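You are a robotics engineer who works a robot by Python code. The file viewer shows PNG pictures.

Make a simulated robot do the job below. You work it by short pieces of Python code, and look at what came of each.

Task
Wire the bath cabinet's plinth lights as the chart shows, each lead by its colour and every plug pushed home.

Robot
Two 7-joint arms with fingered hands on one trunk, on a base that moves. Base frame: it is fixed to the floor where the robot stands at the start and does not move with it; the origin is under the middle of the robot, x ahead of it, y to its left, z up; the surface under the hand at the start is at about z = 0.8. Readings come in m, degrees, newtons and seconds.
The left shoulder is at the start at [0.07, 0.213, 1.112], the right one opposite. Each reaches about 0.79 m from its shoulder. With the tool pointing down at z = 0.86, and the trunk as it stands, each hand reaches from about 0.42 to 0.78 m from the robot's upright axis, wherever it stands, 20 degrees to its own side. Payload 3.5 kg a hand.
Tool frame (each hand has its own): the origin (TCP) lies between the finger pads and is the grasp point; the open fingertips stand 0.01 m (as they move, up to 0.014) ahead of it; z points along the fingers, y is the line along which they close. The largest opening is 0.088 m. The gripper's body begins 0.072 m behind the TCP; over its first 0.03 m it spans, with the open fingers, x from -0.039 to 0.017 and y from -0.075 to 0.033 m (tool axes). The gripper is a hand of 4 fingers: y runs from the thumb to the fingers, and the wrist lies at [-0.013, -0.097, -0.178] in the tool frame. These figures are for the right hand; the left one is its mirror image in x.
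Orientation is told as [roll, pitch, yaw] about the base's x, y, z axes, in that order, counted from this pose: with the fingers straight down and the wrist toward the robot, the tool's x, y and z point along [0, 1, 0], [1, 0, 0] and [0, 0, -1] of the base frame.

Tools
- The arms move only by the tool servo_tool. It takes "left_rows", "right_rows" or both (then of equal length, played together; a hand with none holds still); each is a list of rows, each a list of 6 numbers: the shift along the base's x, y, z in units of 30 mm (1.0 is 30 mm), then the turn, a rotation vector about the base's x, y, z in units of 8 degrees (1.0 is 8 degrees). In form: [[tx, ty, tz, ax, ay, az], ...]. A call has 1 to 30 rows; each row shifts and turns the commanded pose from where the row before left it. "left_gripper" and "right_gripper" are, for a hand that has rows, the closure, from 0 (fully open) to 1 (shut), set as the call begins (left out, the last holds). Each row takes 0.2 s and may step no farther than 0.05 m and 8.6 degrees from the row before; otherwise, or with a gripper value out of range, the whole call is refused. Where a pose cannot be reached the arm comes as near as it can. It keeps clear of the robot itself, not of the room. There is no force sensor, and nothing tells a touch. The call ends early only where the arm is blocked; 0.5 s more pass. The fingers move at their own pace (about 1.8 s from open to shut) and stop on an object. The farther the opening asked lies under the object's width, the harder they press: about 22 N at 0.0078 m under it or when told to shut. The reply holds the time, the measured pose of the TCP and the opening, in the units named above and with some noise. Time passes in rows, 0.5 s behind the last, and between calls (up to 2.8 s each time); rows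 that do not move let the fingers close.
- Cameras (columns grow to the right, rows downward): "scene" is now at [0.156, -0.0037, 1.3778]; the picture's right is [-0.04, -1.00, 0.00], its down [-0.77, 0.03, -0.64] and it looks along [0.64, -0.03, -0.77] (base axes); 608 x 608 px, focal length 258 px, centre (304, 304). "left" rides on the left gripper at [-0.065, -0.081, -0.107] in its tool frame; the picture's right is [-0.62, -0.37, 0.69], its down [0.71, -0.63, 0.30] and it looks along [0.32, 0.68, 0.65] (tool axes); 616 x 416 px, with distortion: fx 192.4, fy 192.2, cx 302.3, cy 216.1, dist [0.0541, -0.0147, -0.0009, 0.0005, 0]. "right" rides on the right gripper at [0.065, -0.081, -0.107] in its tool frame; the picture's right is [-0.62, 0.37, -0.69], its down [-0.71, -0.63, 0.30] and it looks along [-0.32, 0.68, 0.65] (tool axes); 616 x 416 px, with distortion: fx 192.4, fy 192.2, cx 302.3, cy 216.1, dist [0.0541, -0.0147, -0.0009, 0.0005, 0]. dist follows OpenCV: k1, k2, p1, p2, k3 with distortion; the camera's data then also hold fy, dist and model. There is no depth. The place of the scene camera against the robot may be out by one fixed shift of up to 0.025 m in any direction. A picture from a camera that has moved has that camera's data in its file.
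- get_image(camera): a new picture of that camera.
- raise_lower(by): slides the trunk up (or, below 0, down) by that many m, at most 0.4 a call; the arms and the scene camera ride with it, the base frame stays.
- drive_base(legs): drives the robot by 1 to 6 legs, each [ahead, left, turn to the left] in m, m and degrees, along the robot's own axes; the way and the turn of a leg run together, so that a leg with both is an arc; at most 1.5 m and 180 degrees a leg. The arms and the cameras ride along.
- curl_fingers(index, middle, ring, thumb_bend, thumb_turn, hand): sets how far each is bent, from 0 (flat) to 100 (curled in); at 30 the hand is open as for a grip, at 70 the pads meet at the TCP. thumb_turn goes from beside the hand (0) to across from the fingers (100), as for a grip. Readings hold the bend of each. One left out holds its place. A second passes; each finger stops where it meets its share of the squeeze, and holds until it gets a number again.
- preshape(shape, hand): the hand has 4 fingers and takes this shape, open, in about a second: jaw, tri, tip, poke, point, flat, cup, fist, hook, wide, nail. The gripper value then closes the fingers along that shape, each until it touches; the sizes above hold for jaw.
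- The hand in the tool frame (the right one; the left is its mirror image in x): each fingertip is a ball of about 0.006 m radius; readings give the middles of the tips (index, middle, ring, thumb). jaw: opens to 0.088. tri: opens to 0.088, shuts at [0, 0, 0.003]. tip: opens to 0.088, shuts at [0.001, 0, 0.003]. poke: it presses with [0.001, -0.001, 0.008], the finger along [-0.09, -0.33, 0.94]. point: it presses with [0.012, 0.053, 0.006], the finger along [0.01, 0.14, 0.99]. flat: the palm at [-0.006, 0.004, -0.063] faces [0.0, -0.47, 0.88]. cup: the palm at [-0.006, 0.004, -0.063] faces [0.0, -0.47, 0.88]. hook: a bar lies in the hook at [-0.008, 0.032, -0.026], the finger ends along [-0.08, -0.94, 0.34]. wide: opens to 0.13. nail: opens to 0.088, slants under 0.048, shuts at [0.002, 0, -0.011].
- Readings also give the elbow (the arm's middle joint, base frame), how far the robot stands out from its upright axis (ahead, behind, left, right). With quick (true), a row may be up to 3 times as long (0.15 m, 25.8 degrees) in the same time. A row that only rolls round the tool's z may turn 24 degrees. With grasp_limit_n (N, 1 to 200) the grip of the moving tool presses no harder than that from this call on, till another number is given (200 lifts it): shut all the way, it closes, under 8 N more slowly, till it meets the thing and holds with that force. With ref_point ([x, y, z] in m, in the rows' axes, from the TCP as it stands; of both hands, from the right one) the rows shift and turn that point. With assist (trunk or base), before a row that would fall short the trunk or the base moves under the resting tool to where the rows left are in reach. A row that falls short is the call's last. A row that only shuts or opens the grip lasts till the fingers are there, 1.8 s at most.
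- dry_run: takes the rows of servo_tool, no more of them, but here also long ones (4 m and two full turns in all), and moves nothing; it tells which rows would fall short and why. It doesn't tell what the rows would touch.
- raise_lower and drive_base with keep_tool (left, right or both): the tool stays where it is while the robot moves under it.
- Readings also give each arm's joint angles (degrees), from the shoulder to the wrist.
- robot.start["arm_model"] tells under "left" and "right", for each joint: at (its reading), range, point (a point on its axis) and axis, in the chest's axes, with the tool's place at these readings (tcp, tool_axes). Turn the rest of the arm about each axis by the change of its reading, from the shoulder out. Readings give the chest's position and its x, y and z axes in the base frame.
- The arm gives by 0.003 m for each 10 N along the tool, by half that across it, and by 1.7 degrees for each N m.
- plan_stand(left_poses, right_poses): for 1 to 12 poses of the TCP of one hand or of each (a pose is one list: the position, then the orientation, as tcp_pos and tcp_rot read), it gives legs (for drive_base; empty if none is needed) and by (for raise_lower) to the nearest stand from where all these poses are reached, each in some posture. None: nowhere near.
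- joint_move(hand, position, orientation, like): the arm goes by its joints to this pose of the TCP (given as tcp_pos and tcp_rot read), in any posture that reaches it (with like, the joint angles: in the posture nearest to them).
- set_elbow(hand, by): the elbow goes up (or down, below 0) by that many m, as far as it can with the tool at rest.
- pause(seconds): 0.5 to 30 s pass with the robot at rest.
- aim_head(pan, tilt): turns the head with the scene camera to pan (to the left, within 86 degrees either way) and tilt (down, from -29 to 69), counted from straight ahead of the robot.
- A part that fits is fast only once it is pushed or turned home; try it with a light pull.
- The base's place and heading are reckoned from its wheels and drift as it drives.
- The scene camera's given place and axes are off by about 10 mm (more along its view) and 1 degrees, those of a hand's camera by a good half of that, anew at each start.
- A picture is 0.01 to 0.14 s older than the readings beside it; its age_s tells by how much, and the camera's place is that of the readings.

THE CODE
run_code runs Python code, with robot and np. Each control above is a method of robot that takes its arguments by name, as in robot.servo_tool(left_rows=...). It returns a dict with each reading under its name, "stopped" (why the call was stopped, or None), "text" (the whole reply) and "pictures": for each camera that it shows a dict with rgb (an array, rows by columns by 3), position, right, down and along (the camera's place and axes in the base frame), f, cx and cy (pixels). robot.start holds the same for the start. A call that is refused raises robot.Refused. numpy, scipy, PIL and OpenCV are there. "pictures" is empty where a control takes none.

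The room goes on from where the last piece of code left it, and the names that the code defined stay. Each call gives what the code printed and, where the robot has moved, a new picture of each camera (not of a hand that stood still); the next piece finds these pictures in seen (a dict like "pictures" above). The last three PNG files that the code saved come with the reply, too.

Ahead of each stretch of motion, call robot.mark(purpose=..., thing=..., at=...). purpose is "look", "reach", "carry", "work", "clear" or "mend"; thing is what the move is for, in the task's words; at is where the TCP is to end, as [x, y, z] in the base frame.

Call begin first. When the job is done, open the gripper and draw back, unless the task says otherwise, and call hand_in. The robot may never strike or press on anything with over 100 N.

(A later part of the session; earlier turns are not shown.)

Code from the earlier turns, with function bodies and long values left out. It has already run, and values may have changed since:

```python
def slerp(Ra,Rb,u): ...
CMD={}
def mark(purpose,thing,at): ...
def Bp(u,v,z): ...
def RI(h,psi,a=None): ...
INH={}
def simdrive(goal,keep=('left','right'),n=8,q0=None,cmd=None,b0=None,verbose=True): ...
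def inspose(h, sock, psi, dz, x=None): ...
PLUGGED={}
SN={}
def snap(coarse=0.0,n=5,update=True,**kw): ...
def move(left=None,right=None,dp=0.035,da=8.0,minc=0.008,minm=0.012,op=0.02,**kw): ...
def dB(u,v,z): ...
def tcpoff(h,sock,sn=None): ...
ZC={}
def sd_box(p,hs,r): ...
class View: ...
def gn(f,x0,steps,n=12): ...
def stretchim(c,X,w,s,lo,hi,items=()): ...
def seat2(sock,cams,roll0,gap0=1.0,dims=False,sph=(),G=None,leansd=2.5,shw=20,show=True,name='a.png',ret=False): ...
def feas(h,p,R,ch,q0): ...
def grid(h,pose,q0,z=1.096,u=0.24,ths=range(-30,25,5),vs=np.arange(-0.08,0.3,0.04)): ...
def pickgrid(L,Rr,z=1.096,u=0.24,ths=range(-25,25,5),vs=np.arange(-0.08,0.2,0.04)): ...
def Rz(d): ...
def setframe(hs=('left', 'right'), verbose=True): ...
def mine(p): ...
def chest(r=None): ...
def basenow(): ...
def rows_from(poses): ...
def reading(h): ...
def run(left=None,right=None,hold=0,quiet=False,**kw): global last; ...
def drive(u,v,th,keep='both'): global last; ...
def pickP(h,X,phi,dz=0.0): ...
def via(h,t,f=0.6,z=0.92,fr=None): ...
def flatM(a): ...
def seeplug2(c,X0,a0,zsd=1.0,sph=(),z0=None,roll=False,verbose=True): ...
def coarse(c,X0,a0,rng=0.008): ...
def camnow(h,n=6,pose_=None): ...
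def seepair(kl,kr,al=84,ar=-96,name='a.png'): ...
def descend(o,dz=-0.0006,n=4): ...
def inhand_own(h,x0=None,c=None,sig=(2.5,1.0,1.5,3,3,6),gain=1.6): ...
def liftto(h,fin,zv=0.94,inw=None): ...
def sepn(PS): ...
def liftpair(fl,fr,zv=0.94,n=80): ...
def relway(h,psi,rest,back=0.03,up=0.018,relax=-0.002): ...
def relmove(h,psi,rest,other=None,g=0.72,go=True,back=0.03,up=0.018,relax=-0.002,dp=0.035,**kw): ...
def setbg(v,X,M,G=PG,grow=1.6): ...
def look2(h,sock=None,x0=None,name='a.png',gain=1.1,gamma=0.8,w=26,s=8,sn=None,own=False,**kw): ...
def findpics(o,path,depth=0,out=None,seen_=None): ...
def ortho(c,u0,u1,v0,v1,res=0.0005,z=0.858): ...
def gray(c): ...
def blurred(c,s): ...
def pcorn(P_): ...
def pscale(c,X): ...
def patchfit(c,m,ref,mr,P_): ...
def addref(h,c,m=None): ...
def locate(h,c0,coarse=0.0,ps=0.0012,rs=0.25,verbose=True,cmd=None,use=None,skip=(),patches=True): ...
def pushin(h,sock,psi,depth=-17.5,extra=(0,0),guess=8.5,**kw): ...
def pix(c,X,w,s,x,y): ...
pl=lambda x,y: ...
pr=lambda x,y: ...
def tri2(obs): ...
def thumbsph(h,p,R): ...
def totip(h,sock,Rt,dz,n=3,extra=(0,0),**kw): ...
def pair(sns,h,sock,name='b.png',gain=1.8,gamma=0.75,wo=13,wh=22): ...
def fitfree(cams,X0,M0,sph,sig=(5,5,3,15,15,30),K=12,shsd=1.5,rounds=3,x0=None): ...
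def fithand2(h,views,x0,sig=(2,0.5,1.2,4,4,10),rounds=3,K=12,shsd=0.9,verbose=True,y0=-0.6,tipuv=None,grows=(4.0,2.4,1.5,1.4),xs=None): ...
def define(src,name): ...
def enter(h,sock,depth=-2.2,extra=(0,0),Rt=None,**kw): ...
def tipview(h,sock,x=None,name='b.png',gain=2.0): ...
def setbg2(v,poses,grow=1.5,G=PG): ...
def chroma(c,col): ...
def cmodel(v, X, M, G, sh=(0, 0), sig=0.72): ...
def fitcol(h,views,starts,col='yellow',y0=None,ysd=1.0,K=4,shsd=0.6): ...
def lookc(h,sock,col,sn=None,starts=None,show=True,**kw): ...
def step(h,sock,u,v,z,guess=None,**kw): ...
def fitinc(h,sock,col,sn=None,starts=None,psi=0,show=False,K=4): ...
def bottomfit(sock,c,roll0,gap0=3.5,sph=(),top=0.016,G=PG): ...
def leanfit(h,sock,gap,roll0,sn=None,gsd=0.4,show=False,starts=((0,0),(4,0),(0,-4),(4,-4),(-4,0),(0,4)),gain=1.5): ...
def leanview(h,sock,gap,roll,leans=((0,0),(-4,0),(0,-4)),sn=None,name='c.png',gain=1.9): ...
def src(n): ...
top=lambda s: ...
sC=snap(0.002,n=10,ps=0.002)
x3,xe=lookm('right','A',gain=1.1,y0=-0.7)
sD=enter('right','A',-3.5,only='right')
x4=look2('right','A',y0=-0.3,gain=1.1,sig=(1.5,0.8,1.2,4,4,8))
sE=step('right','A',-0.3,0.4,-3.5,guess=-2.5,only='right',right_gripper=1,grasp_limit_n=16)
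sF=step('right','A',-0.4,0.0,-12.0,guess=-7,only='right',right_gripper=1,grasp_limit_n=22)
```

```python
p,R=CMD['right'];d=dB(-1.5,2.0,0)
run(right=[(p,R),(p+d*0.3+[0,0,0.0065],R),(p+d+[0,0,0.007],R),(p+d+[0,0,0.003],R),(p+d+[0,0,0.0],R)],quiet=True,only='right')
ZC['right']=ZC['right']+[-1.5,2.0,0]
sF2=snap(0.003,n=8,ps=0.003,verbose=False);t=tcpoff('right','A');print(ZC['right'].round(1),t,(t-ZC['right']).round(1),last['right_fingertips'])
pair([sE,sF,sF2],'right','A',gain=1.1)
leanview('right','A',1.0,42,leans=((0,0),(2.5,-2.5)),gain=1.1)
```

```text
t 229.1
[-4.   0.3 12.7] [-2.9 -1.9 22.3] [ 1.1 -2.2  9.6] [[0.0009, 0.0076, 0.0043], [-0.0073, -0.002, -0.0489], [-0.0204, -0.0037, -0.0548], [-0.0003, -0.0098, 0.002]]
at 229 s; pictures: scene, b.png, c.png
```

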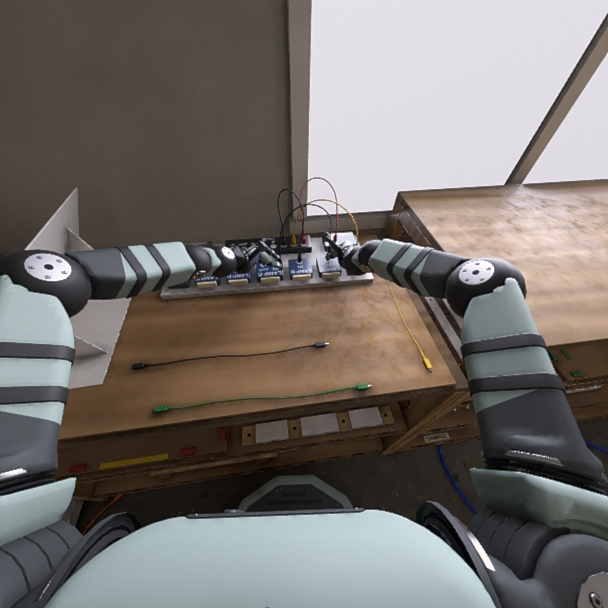

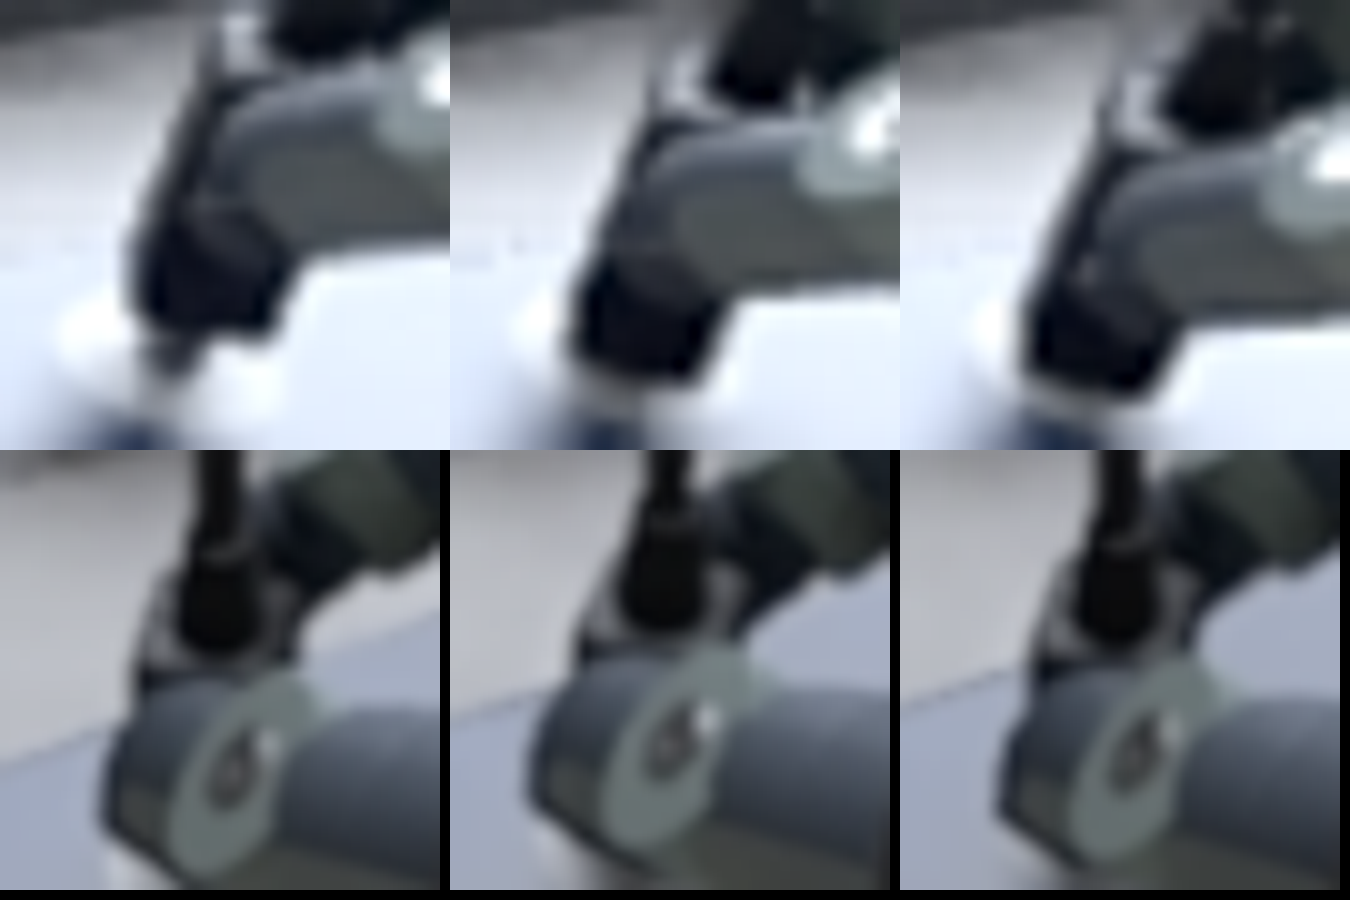

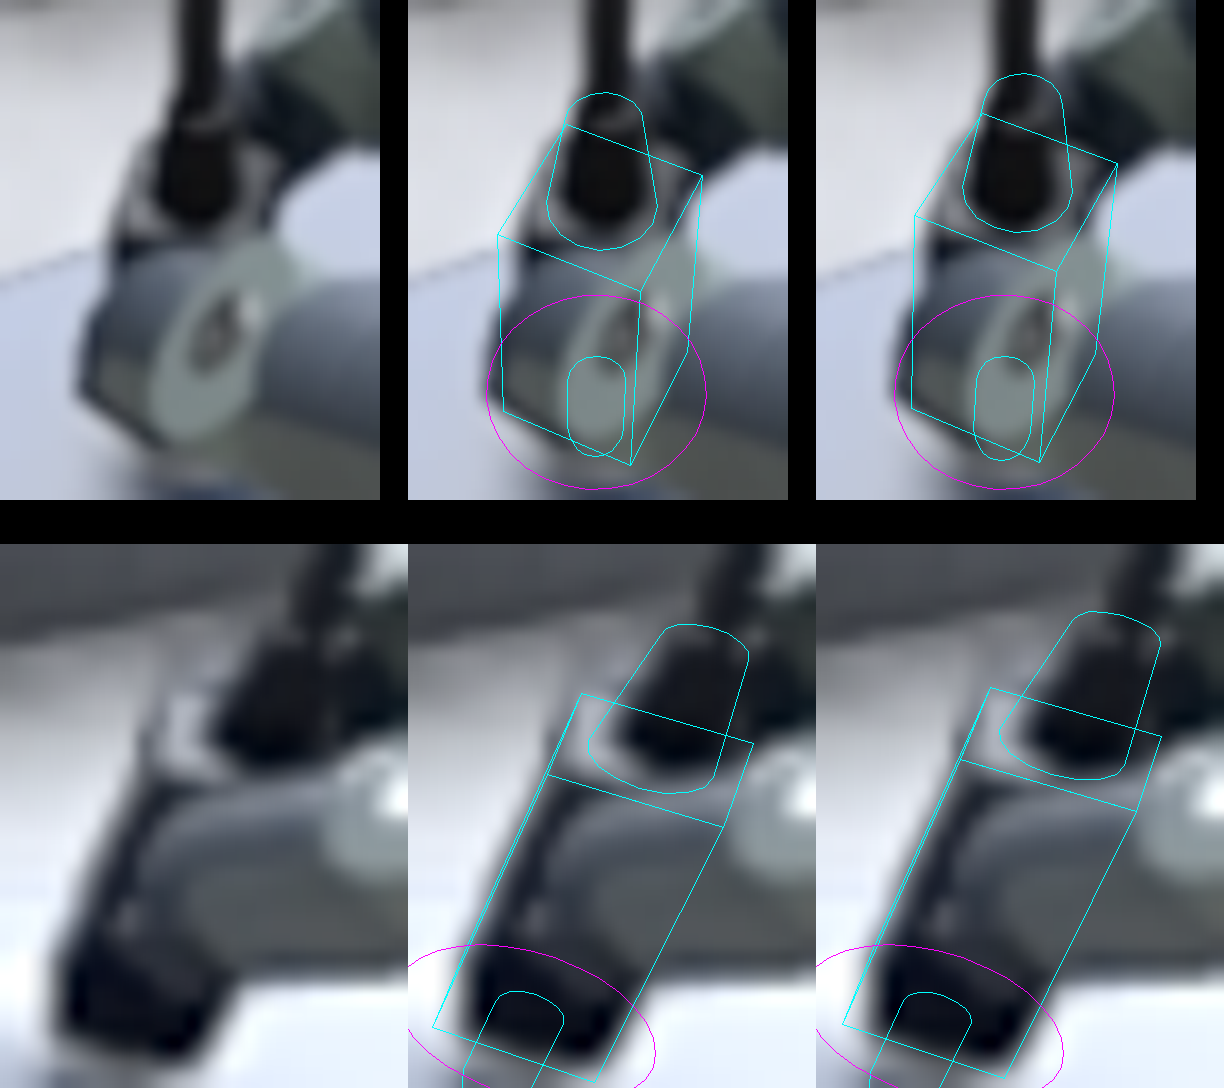

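```python
sG=step('right','A',0.4,-0.8,13.5,guess=2.0,only='right')
pair([sF,sF2,sG],'right','A',gain=1.1)
insgrid('left','h2',(-70,-58,-50),np.arange(0,0.17,0.04),range(-30,-5,5))
insgrid('left','h3',(-70,-58,-50),np.arange(0.04,0.21,0.04),range(-30,-5,5))
pickgrid('aL','aR',vs=np.arange(0.04,0.25,0.04),ths=range(-25,10,5))
```

```text
t 230.4
cmd tcp [-3.6 -0.5 26.2] true [-2.9 -1.  23.6] lag [ 0.7 -0.5 -2.6] 10 marks [[0.9, 7.6, 4.3], [-2.0, -10.9, 2.4]] t 230.4
left h2 psis (-70, -58, -50)
     th           -30           -25           -20           -15           -10
v  0.00 |  57  64  60 |  50  57  58 |  41  49  50 |  26  37  39 |   .  15  17
v  0.04 |  56  61  57 |  48  54  53 |  37  44  43 |  16  30  30 |   .   .   .
v  0.08 |  53  57  53 |  44  48  46 |  31  37  35 |   .  13  11 |   .   .   .
v  0.12 |  48  51  49 |  37  40  37 |  15  23  13 |   .   .   . |   .   .   .
v  0.16 |  41  42  38 |  24  27  17 |   .   .   . |   .   .   . |   .   .   .
left h3 psis (-70, -58, -50)
     th           -30           -25           -20           -15           -10
v  0.04 |  57  63  59 |  50  57  58 |  40  48  49 |  25  36  37 |   .  12   9
v  0.08 |  56  61  56 |  47  53  52 |  36  43  42 |  13  28  27 |   .   .   .
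v  0.12 |  52  56  53 |  43  47  45 |  29  35  33 |   .  11   9 |   .   .   .
v  0.16 |  47  50  48 |  36  39  35 |  11  18  11 |   .   .   . |   .   .   .
v  0.20 |  39  40  36 |  21  23  11 |   .   .   . |   .   .   . |   .   .   .
     th         -25         -20         -15         -10          -5           0           5
v  0.04   3   .  98   5   .  76   8   .  65  11   .  51  15   .  39  19   .  29  21   .  23
v  0.08   .   .  65   4   .  46   7   .  36  11   .  24  14   .  15  15   3  10  15   3  12
v  0.12   .   .  37   5   .  24   9   .  13  11   3   5  11   5   6  12   4   7  10   3   8
v  0.16   3   3  14   7   3  12   9   3   9   9   6   9   9   7   8   8   6   7   4   5   7
v  0.20   6   3  20   8   4  17   7   8  16   7  12  15   6  10  13   3   9  11   3   8   8
v  0.24   8   5  28   7   9  26   6  14  25   5  16  23   3  14  20   .  12  21   .  11  27
at 230 s; pictures: scene, b.png
```

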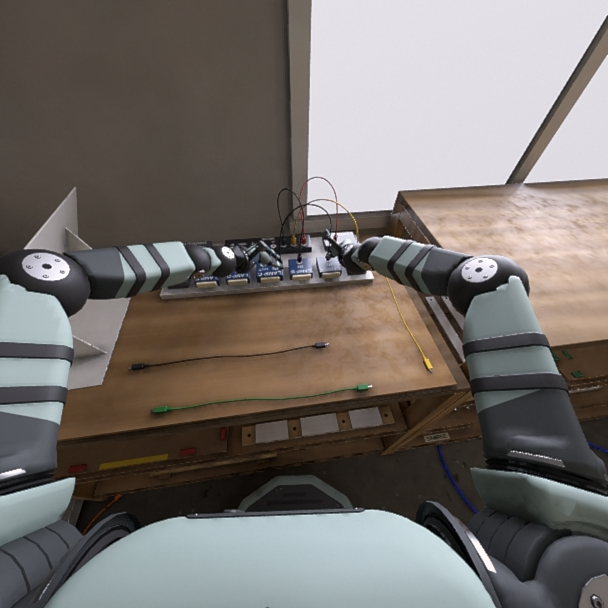

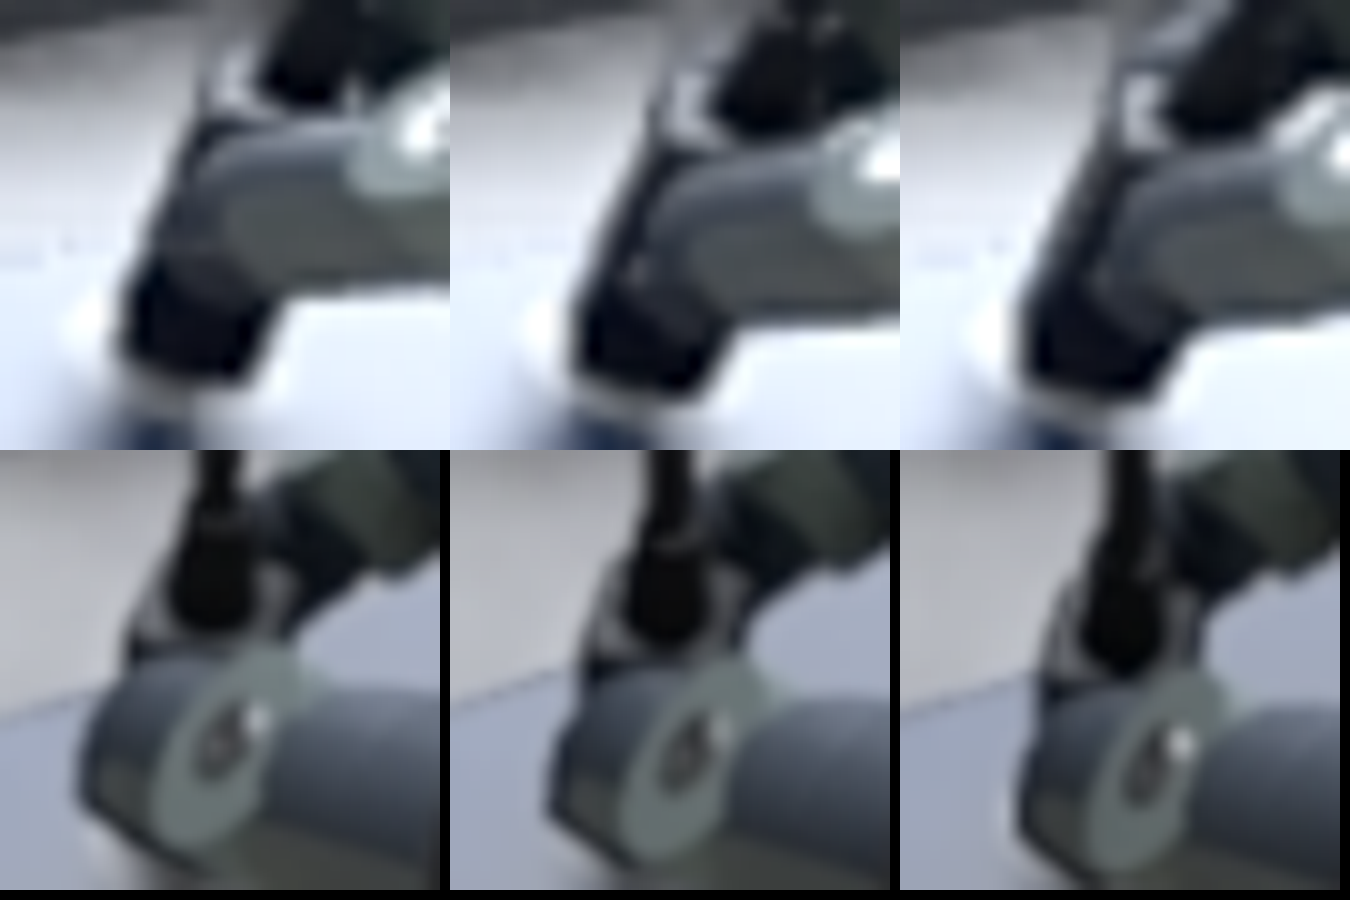

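```python
PLUGGED['A']='black'
fo=(Bp(0.885,-0.095,0.897),RI('right',66))
mark('clear','black lead plug in LAMP A IN',fo[0])
PS=relmove('right',45,[(Bp(0.915,-0.145,0.905),RI('right',54)),fo],back=0.03,up=0.018,relax=-0.0015,only='right')
sH=snap(0.003,n=8,ps=0.003);setframe()
x=seat2('A',[SN['right']['c'],SN['left']['c']],42,1.0,name='c.png')
simdrive((0.238,0.055,-21,1.097))
```

```text
right rows 6 ikerr [0.    0.001] clear (0.022, 'mods', 7, 1) end (0.049, 'mods', 2) q [109, 31, 45, 90, 7, 16, 3] min [100, 16, 45, 62, 7, 16, 3] max [109, 32, 49, 90, 23, 20, 18]
right cables (0.025, 'yL', 4, 1)
mutual (0.097, 6)
every row is in reach
left cmd B [0.9271 0.0174 0.9052] read-cmd [-0.2  0.4 -0.3] rot [ 0.1  0.1 -0.1] tips [[-0.9, 10.3, 4.2], [1.0, -10.5, 3.4]] q [107, 19, 44, 74, 3, 4, 4]
right cmd B [ 0.885 -0.095  0.897] read-cmd [-1.5  0.   2.6] rot [ 0.  -0.1  0. ] tips [[-0.5, 18.5, 3.9], [-0.1, -18.9, 2.4]] q [109, 32, 46, 91, 7, 16, 2]
t 232.4
left loc d [-0.2 -0.2 -0.3] [ 0.    0.   -0.01] sd [0.75 0.64 0.87] h2 bn-1 rms 0.0
right loc d [-2.   0.1  2.8] [-0.   -0.03  0.14] sd [0.45 0.33 0.62] Ci h4 h3 h2 bt h4t h2t bn-1 bn+1 cin-1 cin+1 dn-1 drivern-1 rms 0.18
frame yaw -0.32 off at hands [[1.2, -4.1, 0.3], [1.3, -4.7, 0.1]] base [ 0.237  0.052 -5.381  1.1  ]
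A gap 1.91 lean u 1.9 v -1.5 roll 55 sd [0.07 0.16 0.16] shift [0.05 0.19 0.76 0.13 0.35 0.61] {} cost 4740
 drive left err 0.0 (0.038, 'mods', 7, np.float64(0.0)) [115.  43.  36.  90.   3.  11.   1.]
 drive right err 0.0 (0.052, 'mods', 2, np.float64(0.0)) [102.   7.  52.  68.   8.   4.   3.]
at 232 s; pictures: scene, right, c.png
```

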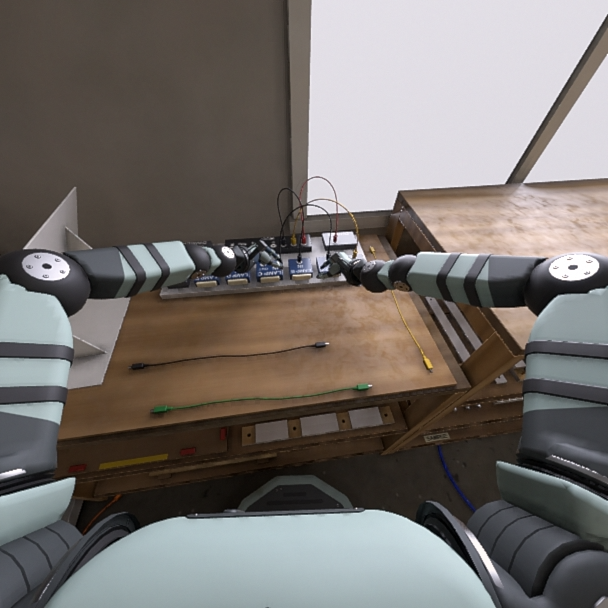

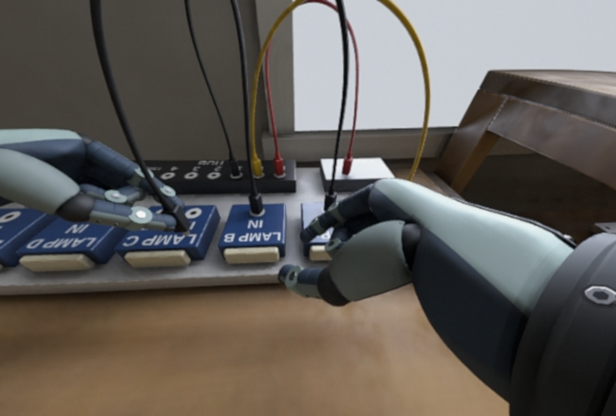

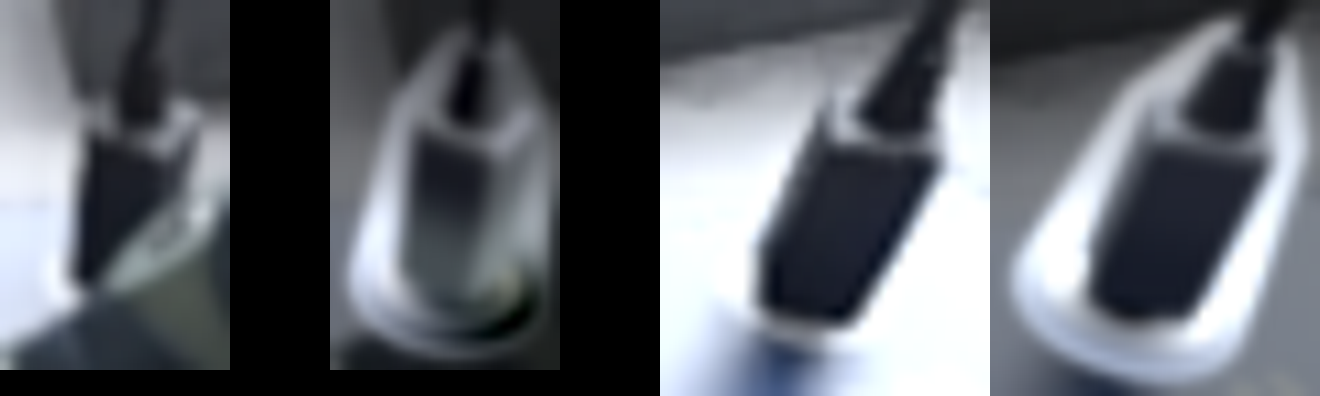

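```python
xl,xle=lookm('left',None,gain=1.8,name='b.png')
fl=inspose('left','h2',-62,0.02,xl)
mark('carry','black lead: left plug to hub socket 2',fl[0])
drive(0.238,0.055,-21)
sA=snap(0.008,n=6,ps=0.005,rs=0.6)
setframe()
```

```text
edge fit [ 7.3  1.2  1.2 43.5  2.6  1.6] [20.1  2.6 23.7] y0 -0.1
  cost 3219 edge 269 [ 6.3  0.2  1.8 44.8 -1.7 -0.3] tip [18.5 -0.6 23.8]
  cost 3285 edge 269 [ 6.2  0.6  1.7 46.9 -2.9  2.3] tip [17.7 -0.7 24.3]
  cost 3356 edge 272 [ 6.5  0.6  1.8 45.5 -1.8  2. ] tip [18.3 -0.2 24.2]
  cost 3364 edge 268 [ 6.3  0.8  1.7 47.2 -3.1  2.1] tip [17.6 -0.7 24.5]
drive [0.    0.003] -15.6 t 235.6 stopped None [  0.239   0.056 -20.881   1.099]
  left moved [-0.7  3.1 -0.2] [ 0.2  0.3 -0.2] q [115.8, 44.3, 36.8, 92.7, 4.0, 11.7, -0.1]
  right moved [1.3 1.5 0.7] [-0.2  0.2  0.2] q [102.8, 8.2, 52.1, 71.1, 7.9, 5.9, 3.3]
left loc d [-0.7  0.6 -0.9] [ 0.03 -0.03 -0.12] sd [0.65 0.97 1.11] h2 h2t an+1 bn-1 rms 0.13
right loc d [-0.3  0.5 -0.1] [-0.2   0.28 -0.11] sd [0.55 0.34 0.76] Ci h4 h3 h2 bt h4t h3t bn-1 bn+1 cin-1 cin+1 rms 0.1
frame yaw -0.21 off at hands [[1.4, -2.1, 0.8], [2.4, -3.3, 0.9]] base [  0.239   0.055 -20.991   1.099]
at 236 s; pictures: scene, b.png
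```

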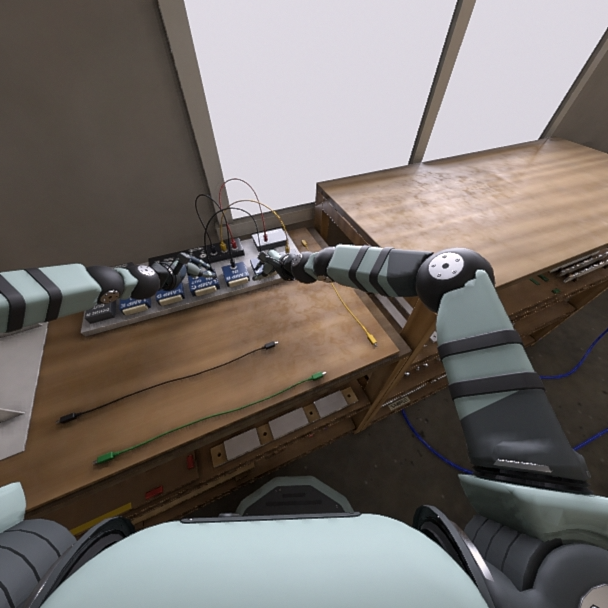

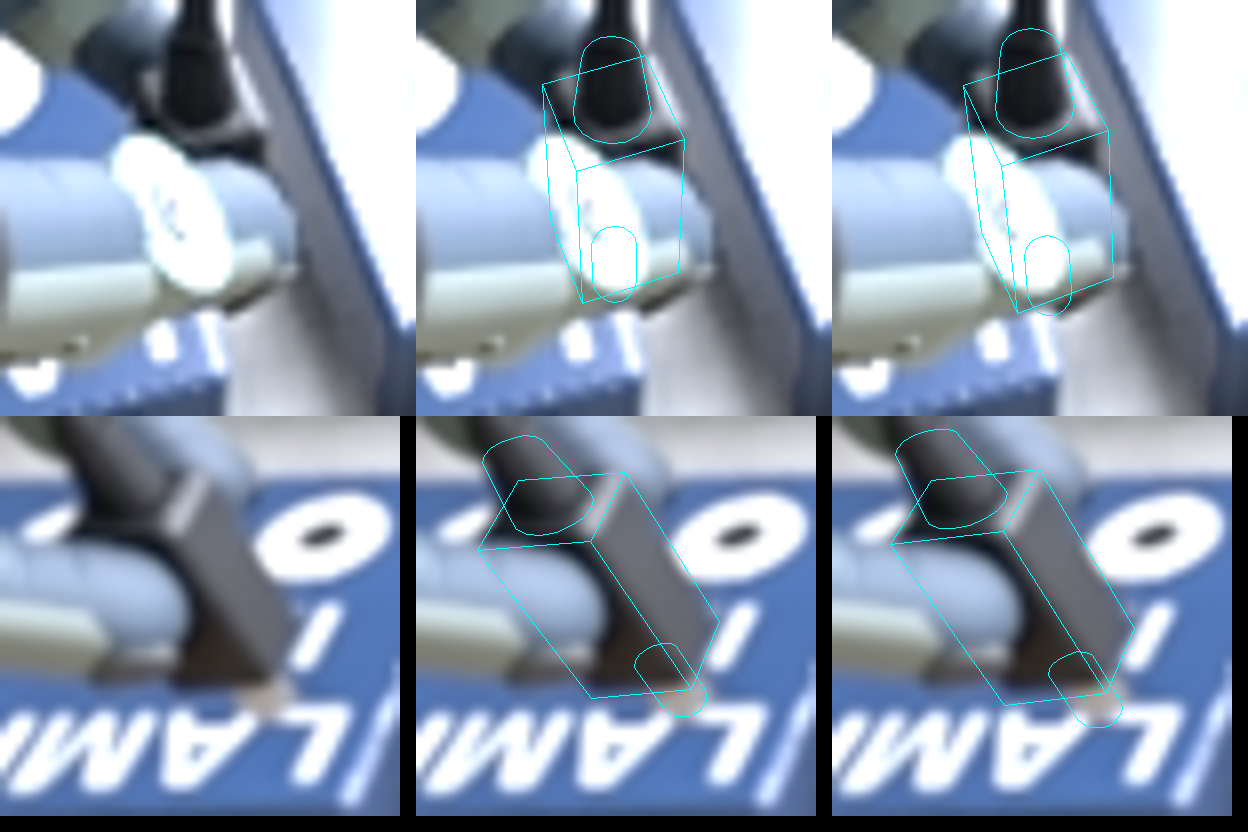

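```python
INH['left']=np.array([6.8,0.6,1.5,44,0,1.])
fl=inspose('left','h2',-62,0.02);p,R=CMD['left']
wl=[(Bp(0.965,0.04,0.945),slerp(R,fl[1],0.35)),(Bp(1.035,0.052,0.95),slerp(R,fl[1],0.8)),fl]
ok=move(left=wl,op=0.012,only='left')
if ok:
    sB=snap(0.004,n=8,ps=0.003)
    x2,xe=lookm('left','h2',gain=2.2)
```

```text
left rows 7 ikerr [0.    0.001] clear (0.043, 'mods', 7, 7) end (0.043, 'mods', 7) q [102, 24, 42, 50, 19, 4, 18] min [102, 24, 37, 50, 4, 4, 0] max [120, 44, 42, 92, 19, 12, 18]
left cables (0.024, 'B', 1, 7)
mutual (0.097, 0)
every row is in reach
left cmd B [1.0675 0.0355 0.9084] read-cmd [2.7 1.9 0.2] rot [-0.2  0.4 -0. ] tips [[-0.9, 10.3, 4.2], [1.5, -8.3, 2.5]] q [103, 25, 41, 51, 18, 4, 19]
right cmd B [ 0.8828 -0.0944  0.8997] read-cmd [ 0.6 -1.   0.3] rot [-0.1 -0.1  0.2] tips [[-0.5, 18.5, 3.9], [-0.1, -18.9, 2.4]] q [103, 8, 52, 71, 8, 6, 3]
t 237.6
left loc d [3.  1.8 1.1] [-0.1   0.07 -0.16] sd [0.24 0.2  0.24] D Co h2 drivert drivern-1 drivern+1 rms 0.09
right loc d [ 0.  -0.2  0.1] [-0.03 -0.05 -0.  ] sd [0.31 0.15 0.36] E D Co Ci DIMMER R DIM h4 h3 dt cot cit bt rt dimt h4t bn-1 bn+1 cin-1 cin+1 dn-1 dn+1 hubn-1 rms 0.07
edge fit [ 7.   1.4  0.5 41.6  0.9 -0.3] [21.   1.9 22.3] y0 1.0
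  cost 990 edge 246 [ 6.5  1.4  1.2 42.4  0.2  2.1] tip [19.9  1.4 22.7]
  cost 993 edge 246 [ 6.4  1.3  1.2 42.5  0.2  2.3] tip [19.8  1.4 22.7]
  cost 995 edge 246 [ 6.4  1.3  1.2 42.5  0.2  2.5] tip [19.8  1.4 22.8]
  cost 996 edge 246 [ 6.5  1.3  1.2 42.6  0.2  1.9] tip [19.8  1.4 22.8]
edge tip-socket (u,v,z) mm [ 3.09  4.22 20.92] lean deg [-0.4  2.5]
fit tip-socket (u,v,z) mm [ 3.2   3.1  21.37] lean deg [-0.7  1.4]
at 238 s; pictures: scene, left, a.png
```

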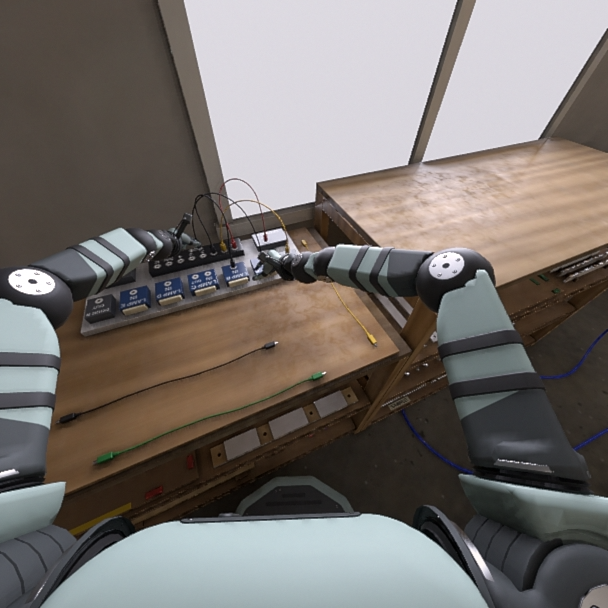

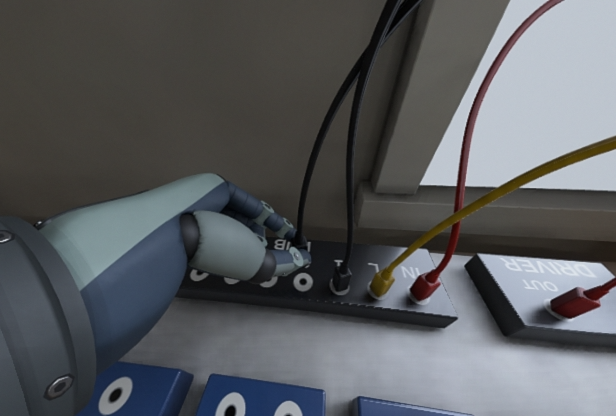

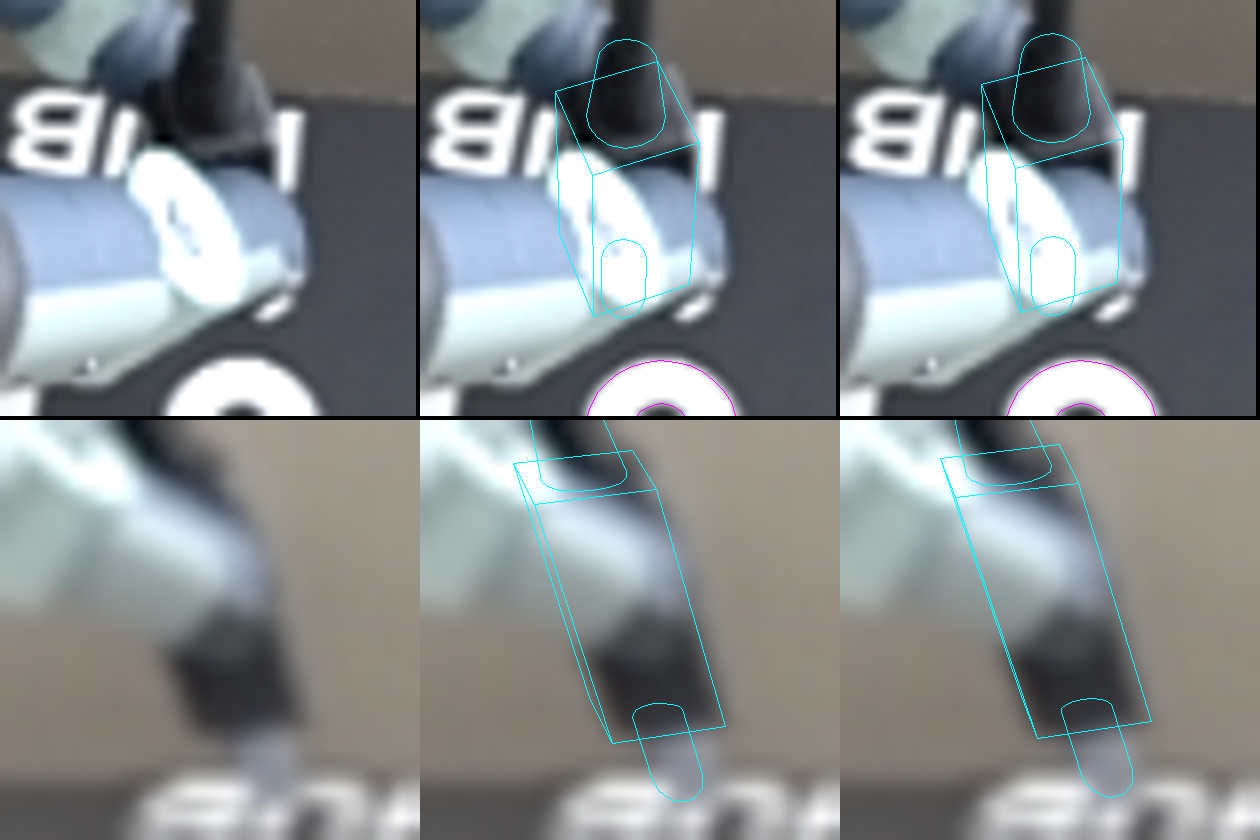

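```python
INH['left']=x2+[-0.3,-0.3,0,0,0,0]
Rt=inspose('left','h2',-62,0.004)[1]
mark('carry','black lead: plug into hub socket 2',inspose('left','h2',-62,-0.002)[0])
totip('left','h2',Rt,0.004,n=3,only='left')
sC=snap(0.002,n=10,ps=0.002)
x3,xe=lookm('left','h2',gain=2.2,y0=0.8)
tipview('left','h2',x3)
```

```text
left cmd B [1.0673 0.0351 0.8918] read-cmd [-3.6 -0.9 -1.3] rot [ 0.1  0.3 -0.1] tips [[-0.9, 10.3, 4.2], [1.5, -8.3, 2.5]] q [102, 26, 41, 54, 16, 7, 19]
right cmd B [ 0.8828 -0.0946  0.8998] read-cmd [ 0.6 -0.7 -0. ] rot [-0.  -0.1  0.2] tips [[-0.5, 18.5, 3.9], [-0.1, -18.9, 2.4]] q [103, 8, 52, 71, 8, 6, 3]
t 239.4
left loc d [-2.6 -1.7  0.2] [ 0.17  0.07 -0.15] sd [0.16 0.23 0.53] Co Ci drivern-1 drivern+1 rms 0.07
right loc d [-0.1  0.1 -0.1] [-0.01  0.01  0.01] sd [0.33 0.16 0.36] E D Co Ci DIMMER R DIM h4 h3 dt cot cit bt rt dimt h4t h3t bn-1 bn+1 cin-1 cin+1 dn-1 dn+1 rms 0.08
edge fit [ 7.1  1.9  0.9 43.1 -0.9  6.7] [20.2  1.4 23.2] y0 0.8
  cost 949 edge 223 [ 6.   1.1  1.2 42.9 -0.1  4.2] tip [19.4  1.  22.6]
  cost 957 edge 224 [ 6.   1.1  1.1 42.9 -0.1  4.2] tip [19.4  1.  22.6]
  cost 961 edge 223 [ 6.1  1.1  1.2 43.   0.1  4.2] tip [19.3  1.1 22.7]
  cost 975 edge 224 [ 6.   1.1  1.1 42.9 -0.2  4.2] tip [19.4  1.  22.6]
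edge tip-socket (u,v,z) mm [-2.37 -1.59  3.32] lean deg [-0.7 -1. ]
fit tip-socket (u,v,z) mm [-2.67 -1.86  4.42] lean deg [-0.1 -0.4]
at 239 s; pictures: scene, left, a.png, b.png
```

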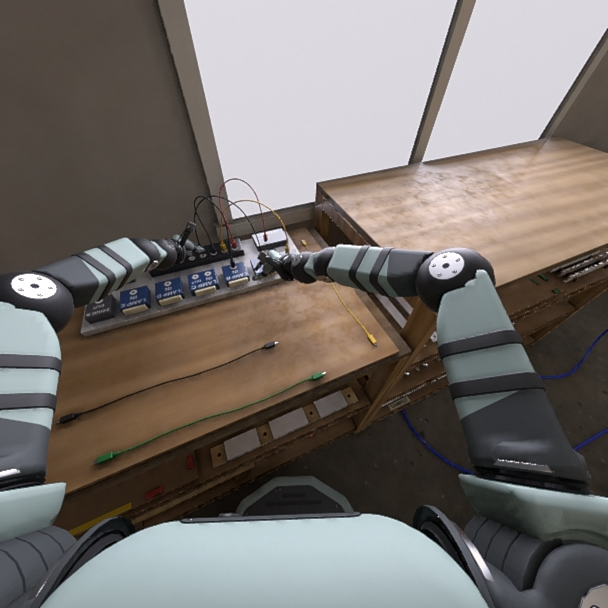

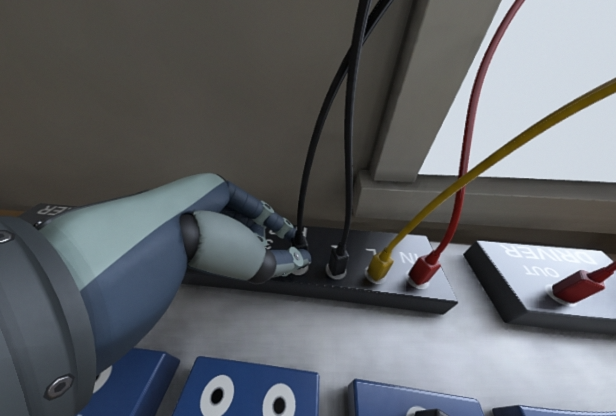

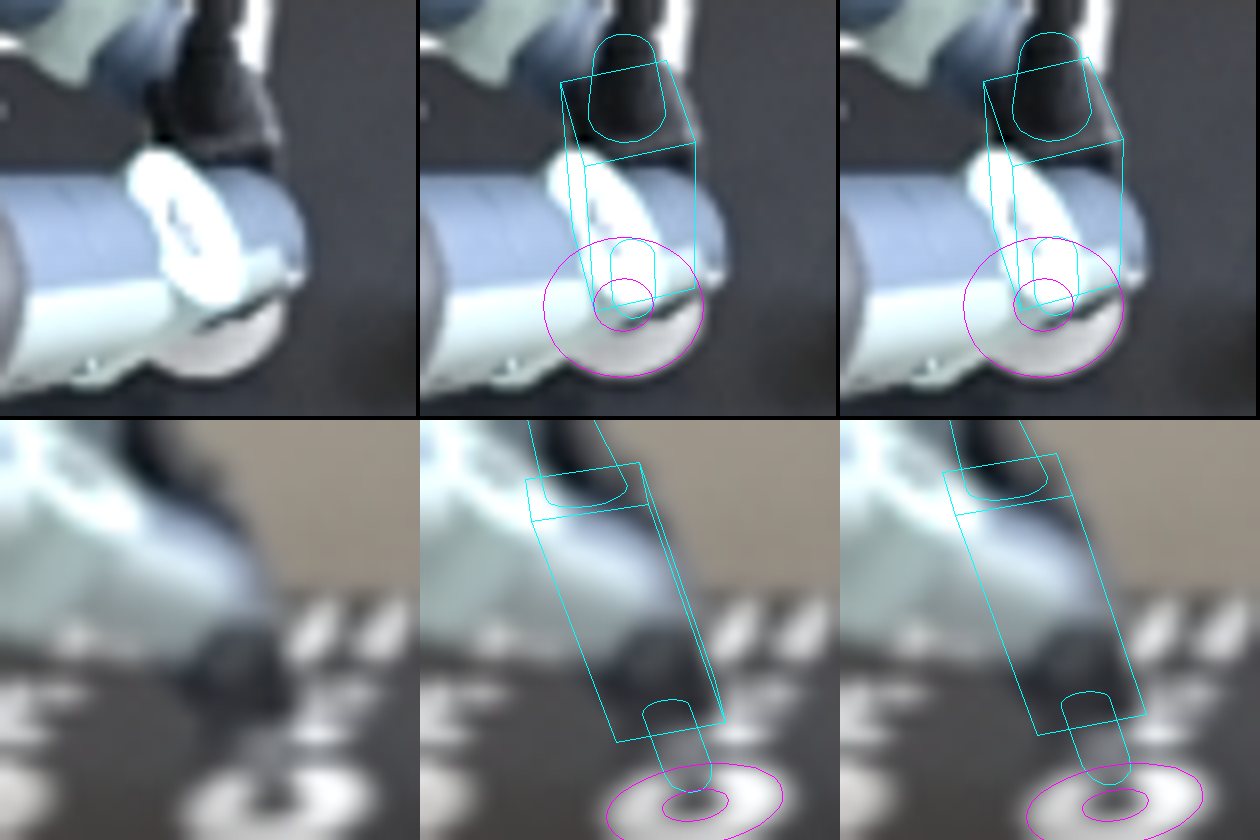

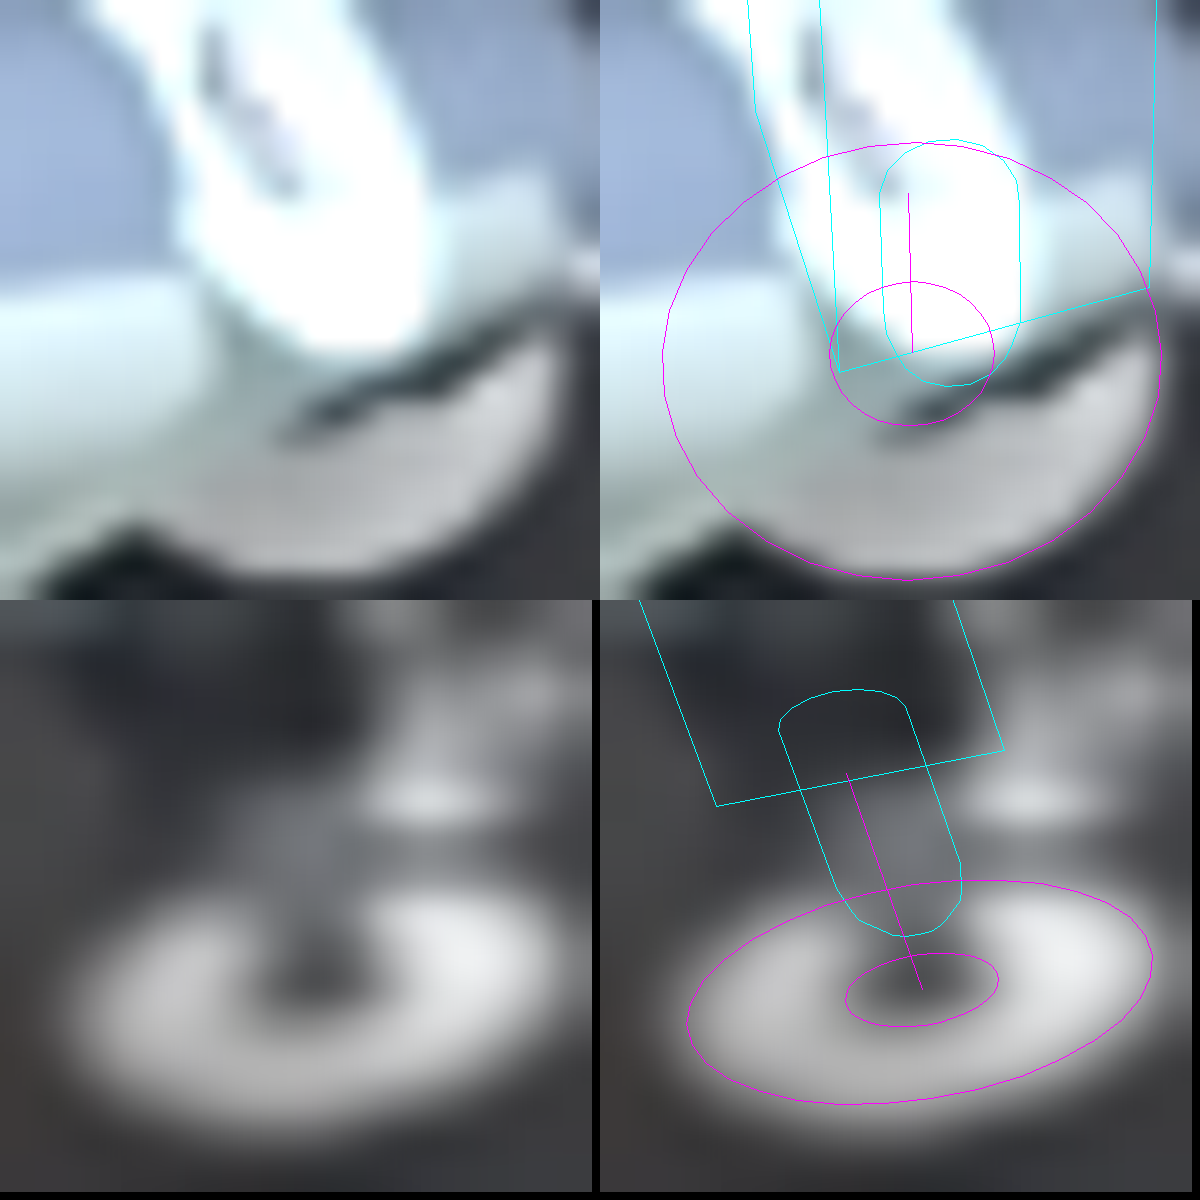

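```python
INH['left']=x3
mark('work','black lead: plug into hub socket 2',inspose('left','h2',-62,-0.0085)[0])
sD=enter('left','h2',-3.2,extra=(-0.5,-0.2),only='left')
x4=look2('left','h2',y0=0.8,gain=2.2,sig=(1.5,0.8,1.2,4,4,8))
pair([sC,sD],'left','h2',gain=2.4)
```

```text
t 240.4
from tip [-2.7 -1.9  4.4] cmd tcp [-3.   2.3 26.3] true [-3.9  2.3 28.3] lag [-0.9  0.   2. ] tip if rigid [-1.4 -0.2 -1.2] marks ['Co', 'Ci', 'drivert', 'drivern+1'] [[-0.9, 10.3, 4.2], [1.5, -8.3, 2.5]] t 240.4
left in hand [ 5.7  0.9  1.3 43.7 -0.5  5.7  0.  -0.1  0. ] tip [18.8  0.7 22.7] cost 988
prior tip-socket (u,v,z) mm [-1.41 -0.17 -1.23] lean deg [-0.  -0.1]
fit tip-socket (u,v,z) mm [-1.48 -0.76 -0.92] lean deg [ 0. -1.]
at 240 s; pictures: scene, left, a.png, b.png
```

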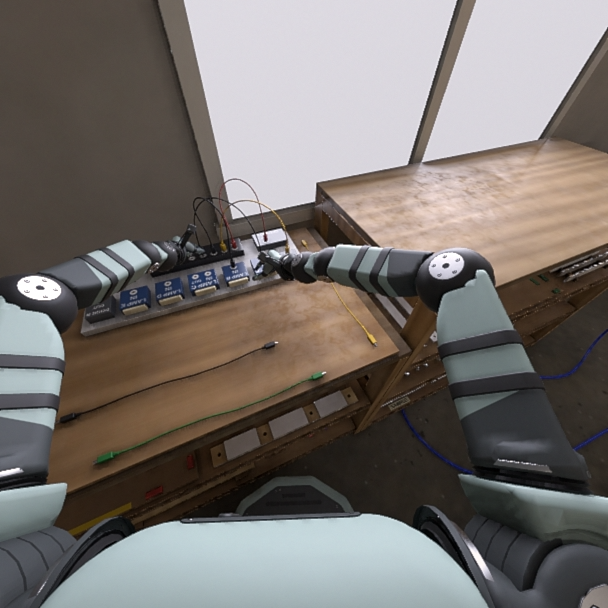

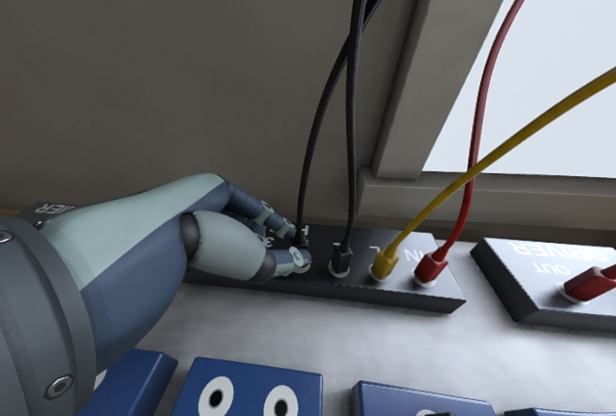

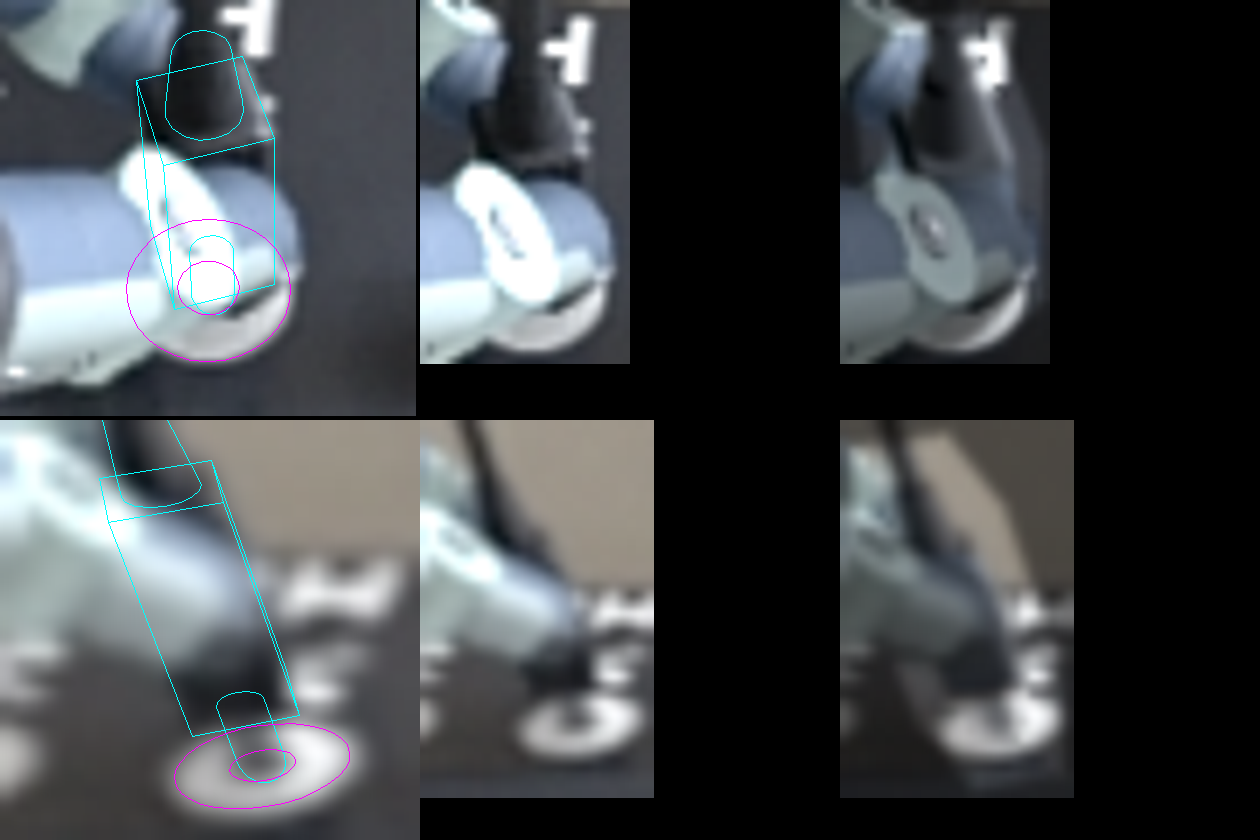

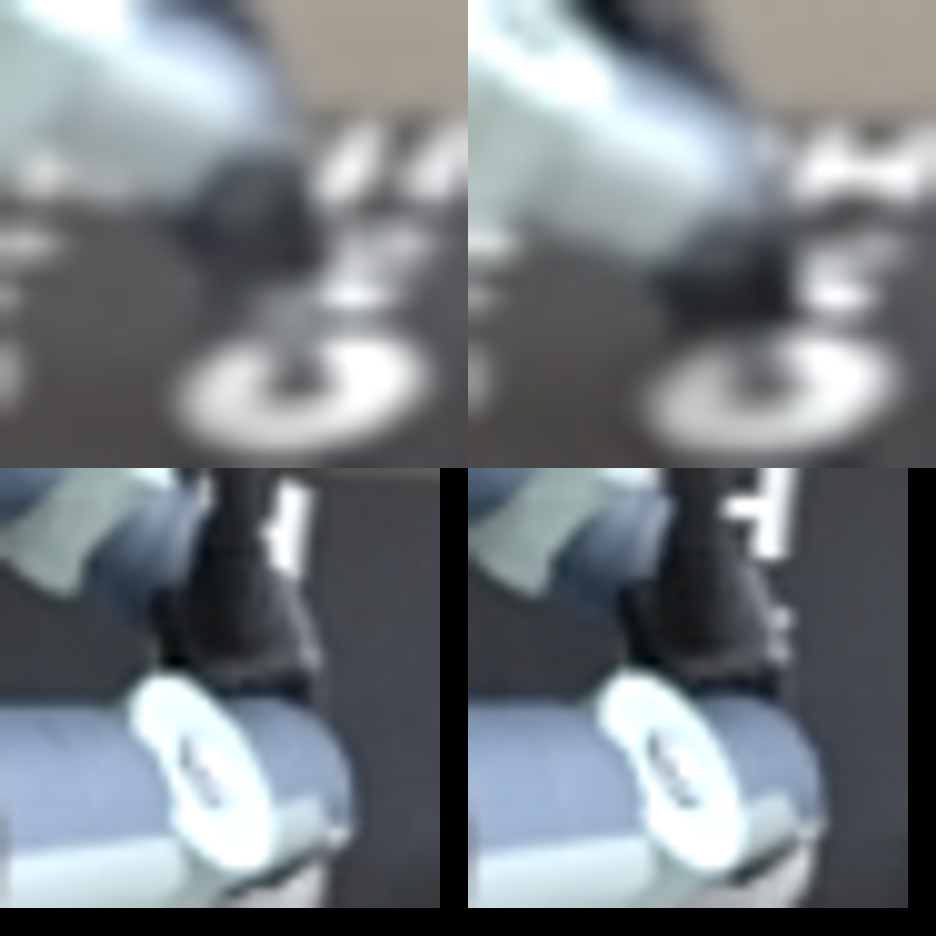

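```python
sE=step('left','h2',0.6,0.2,-3.8,guess=-2.5,only='left',left_gripper=1,grasp_limit_n=16)
x5=look2('left','h2',x0=x4,y0=0.8,gain=2.2,sig=(1.5,0.8,1.2,4,4,8))
pair([sC,sD,sE],'left','h2',gain=2.4)
```

```text
t 241.3
cmd tcp [-2.4  2.5 22.5] true [-3.6  0.9 26.3] lag [-1.2 -1.6  3.8] 4 marks [[-0.9, 10.3, 4.2], [1.5, -8.7, 2.6]] t 241.3
left in hand [ 5.6  1.1  1.5 41.7  0.5  9.3 -0.  -0.  -0. ] tip [19.2  1.3 22.1] cost 1307
prior tip-socket (u,v,z) mm [-1.06 -1.64 -3.24] lean deg [-0.  -0.2]
fit tip-socket (u,v,z) mm [-0.92 -1.26 -2.82] lean deg [0.  1.2]
at 242 s; pictures: scene, a.png, b.png
```

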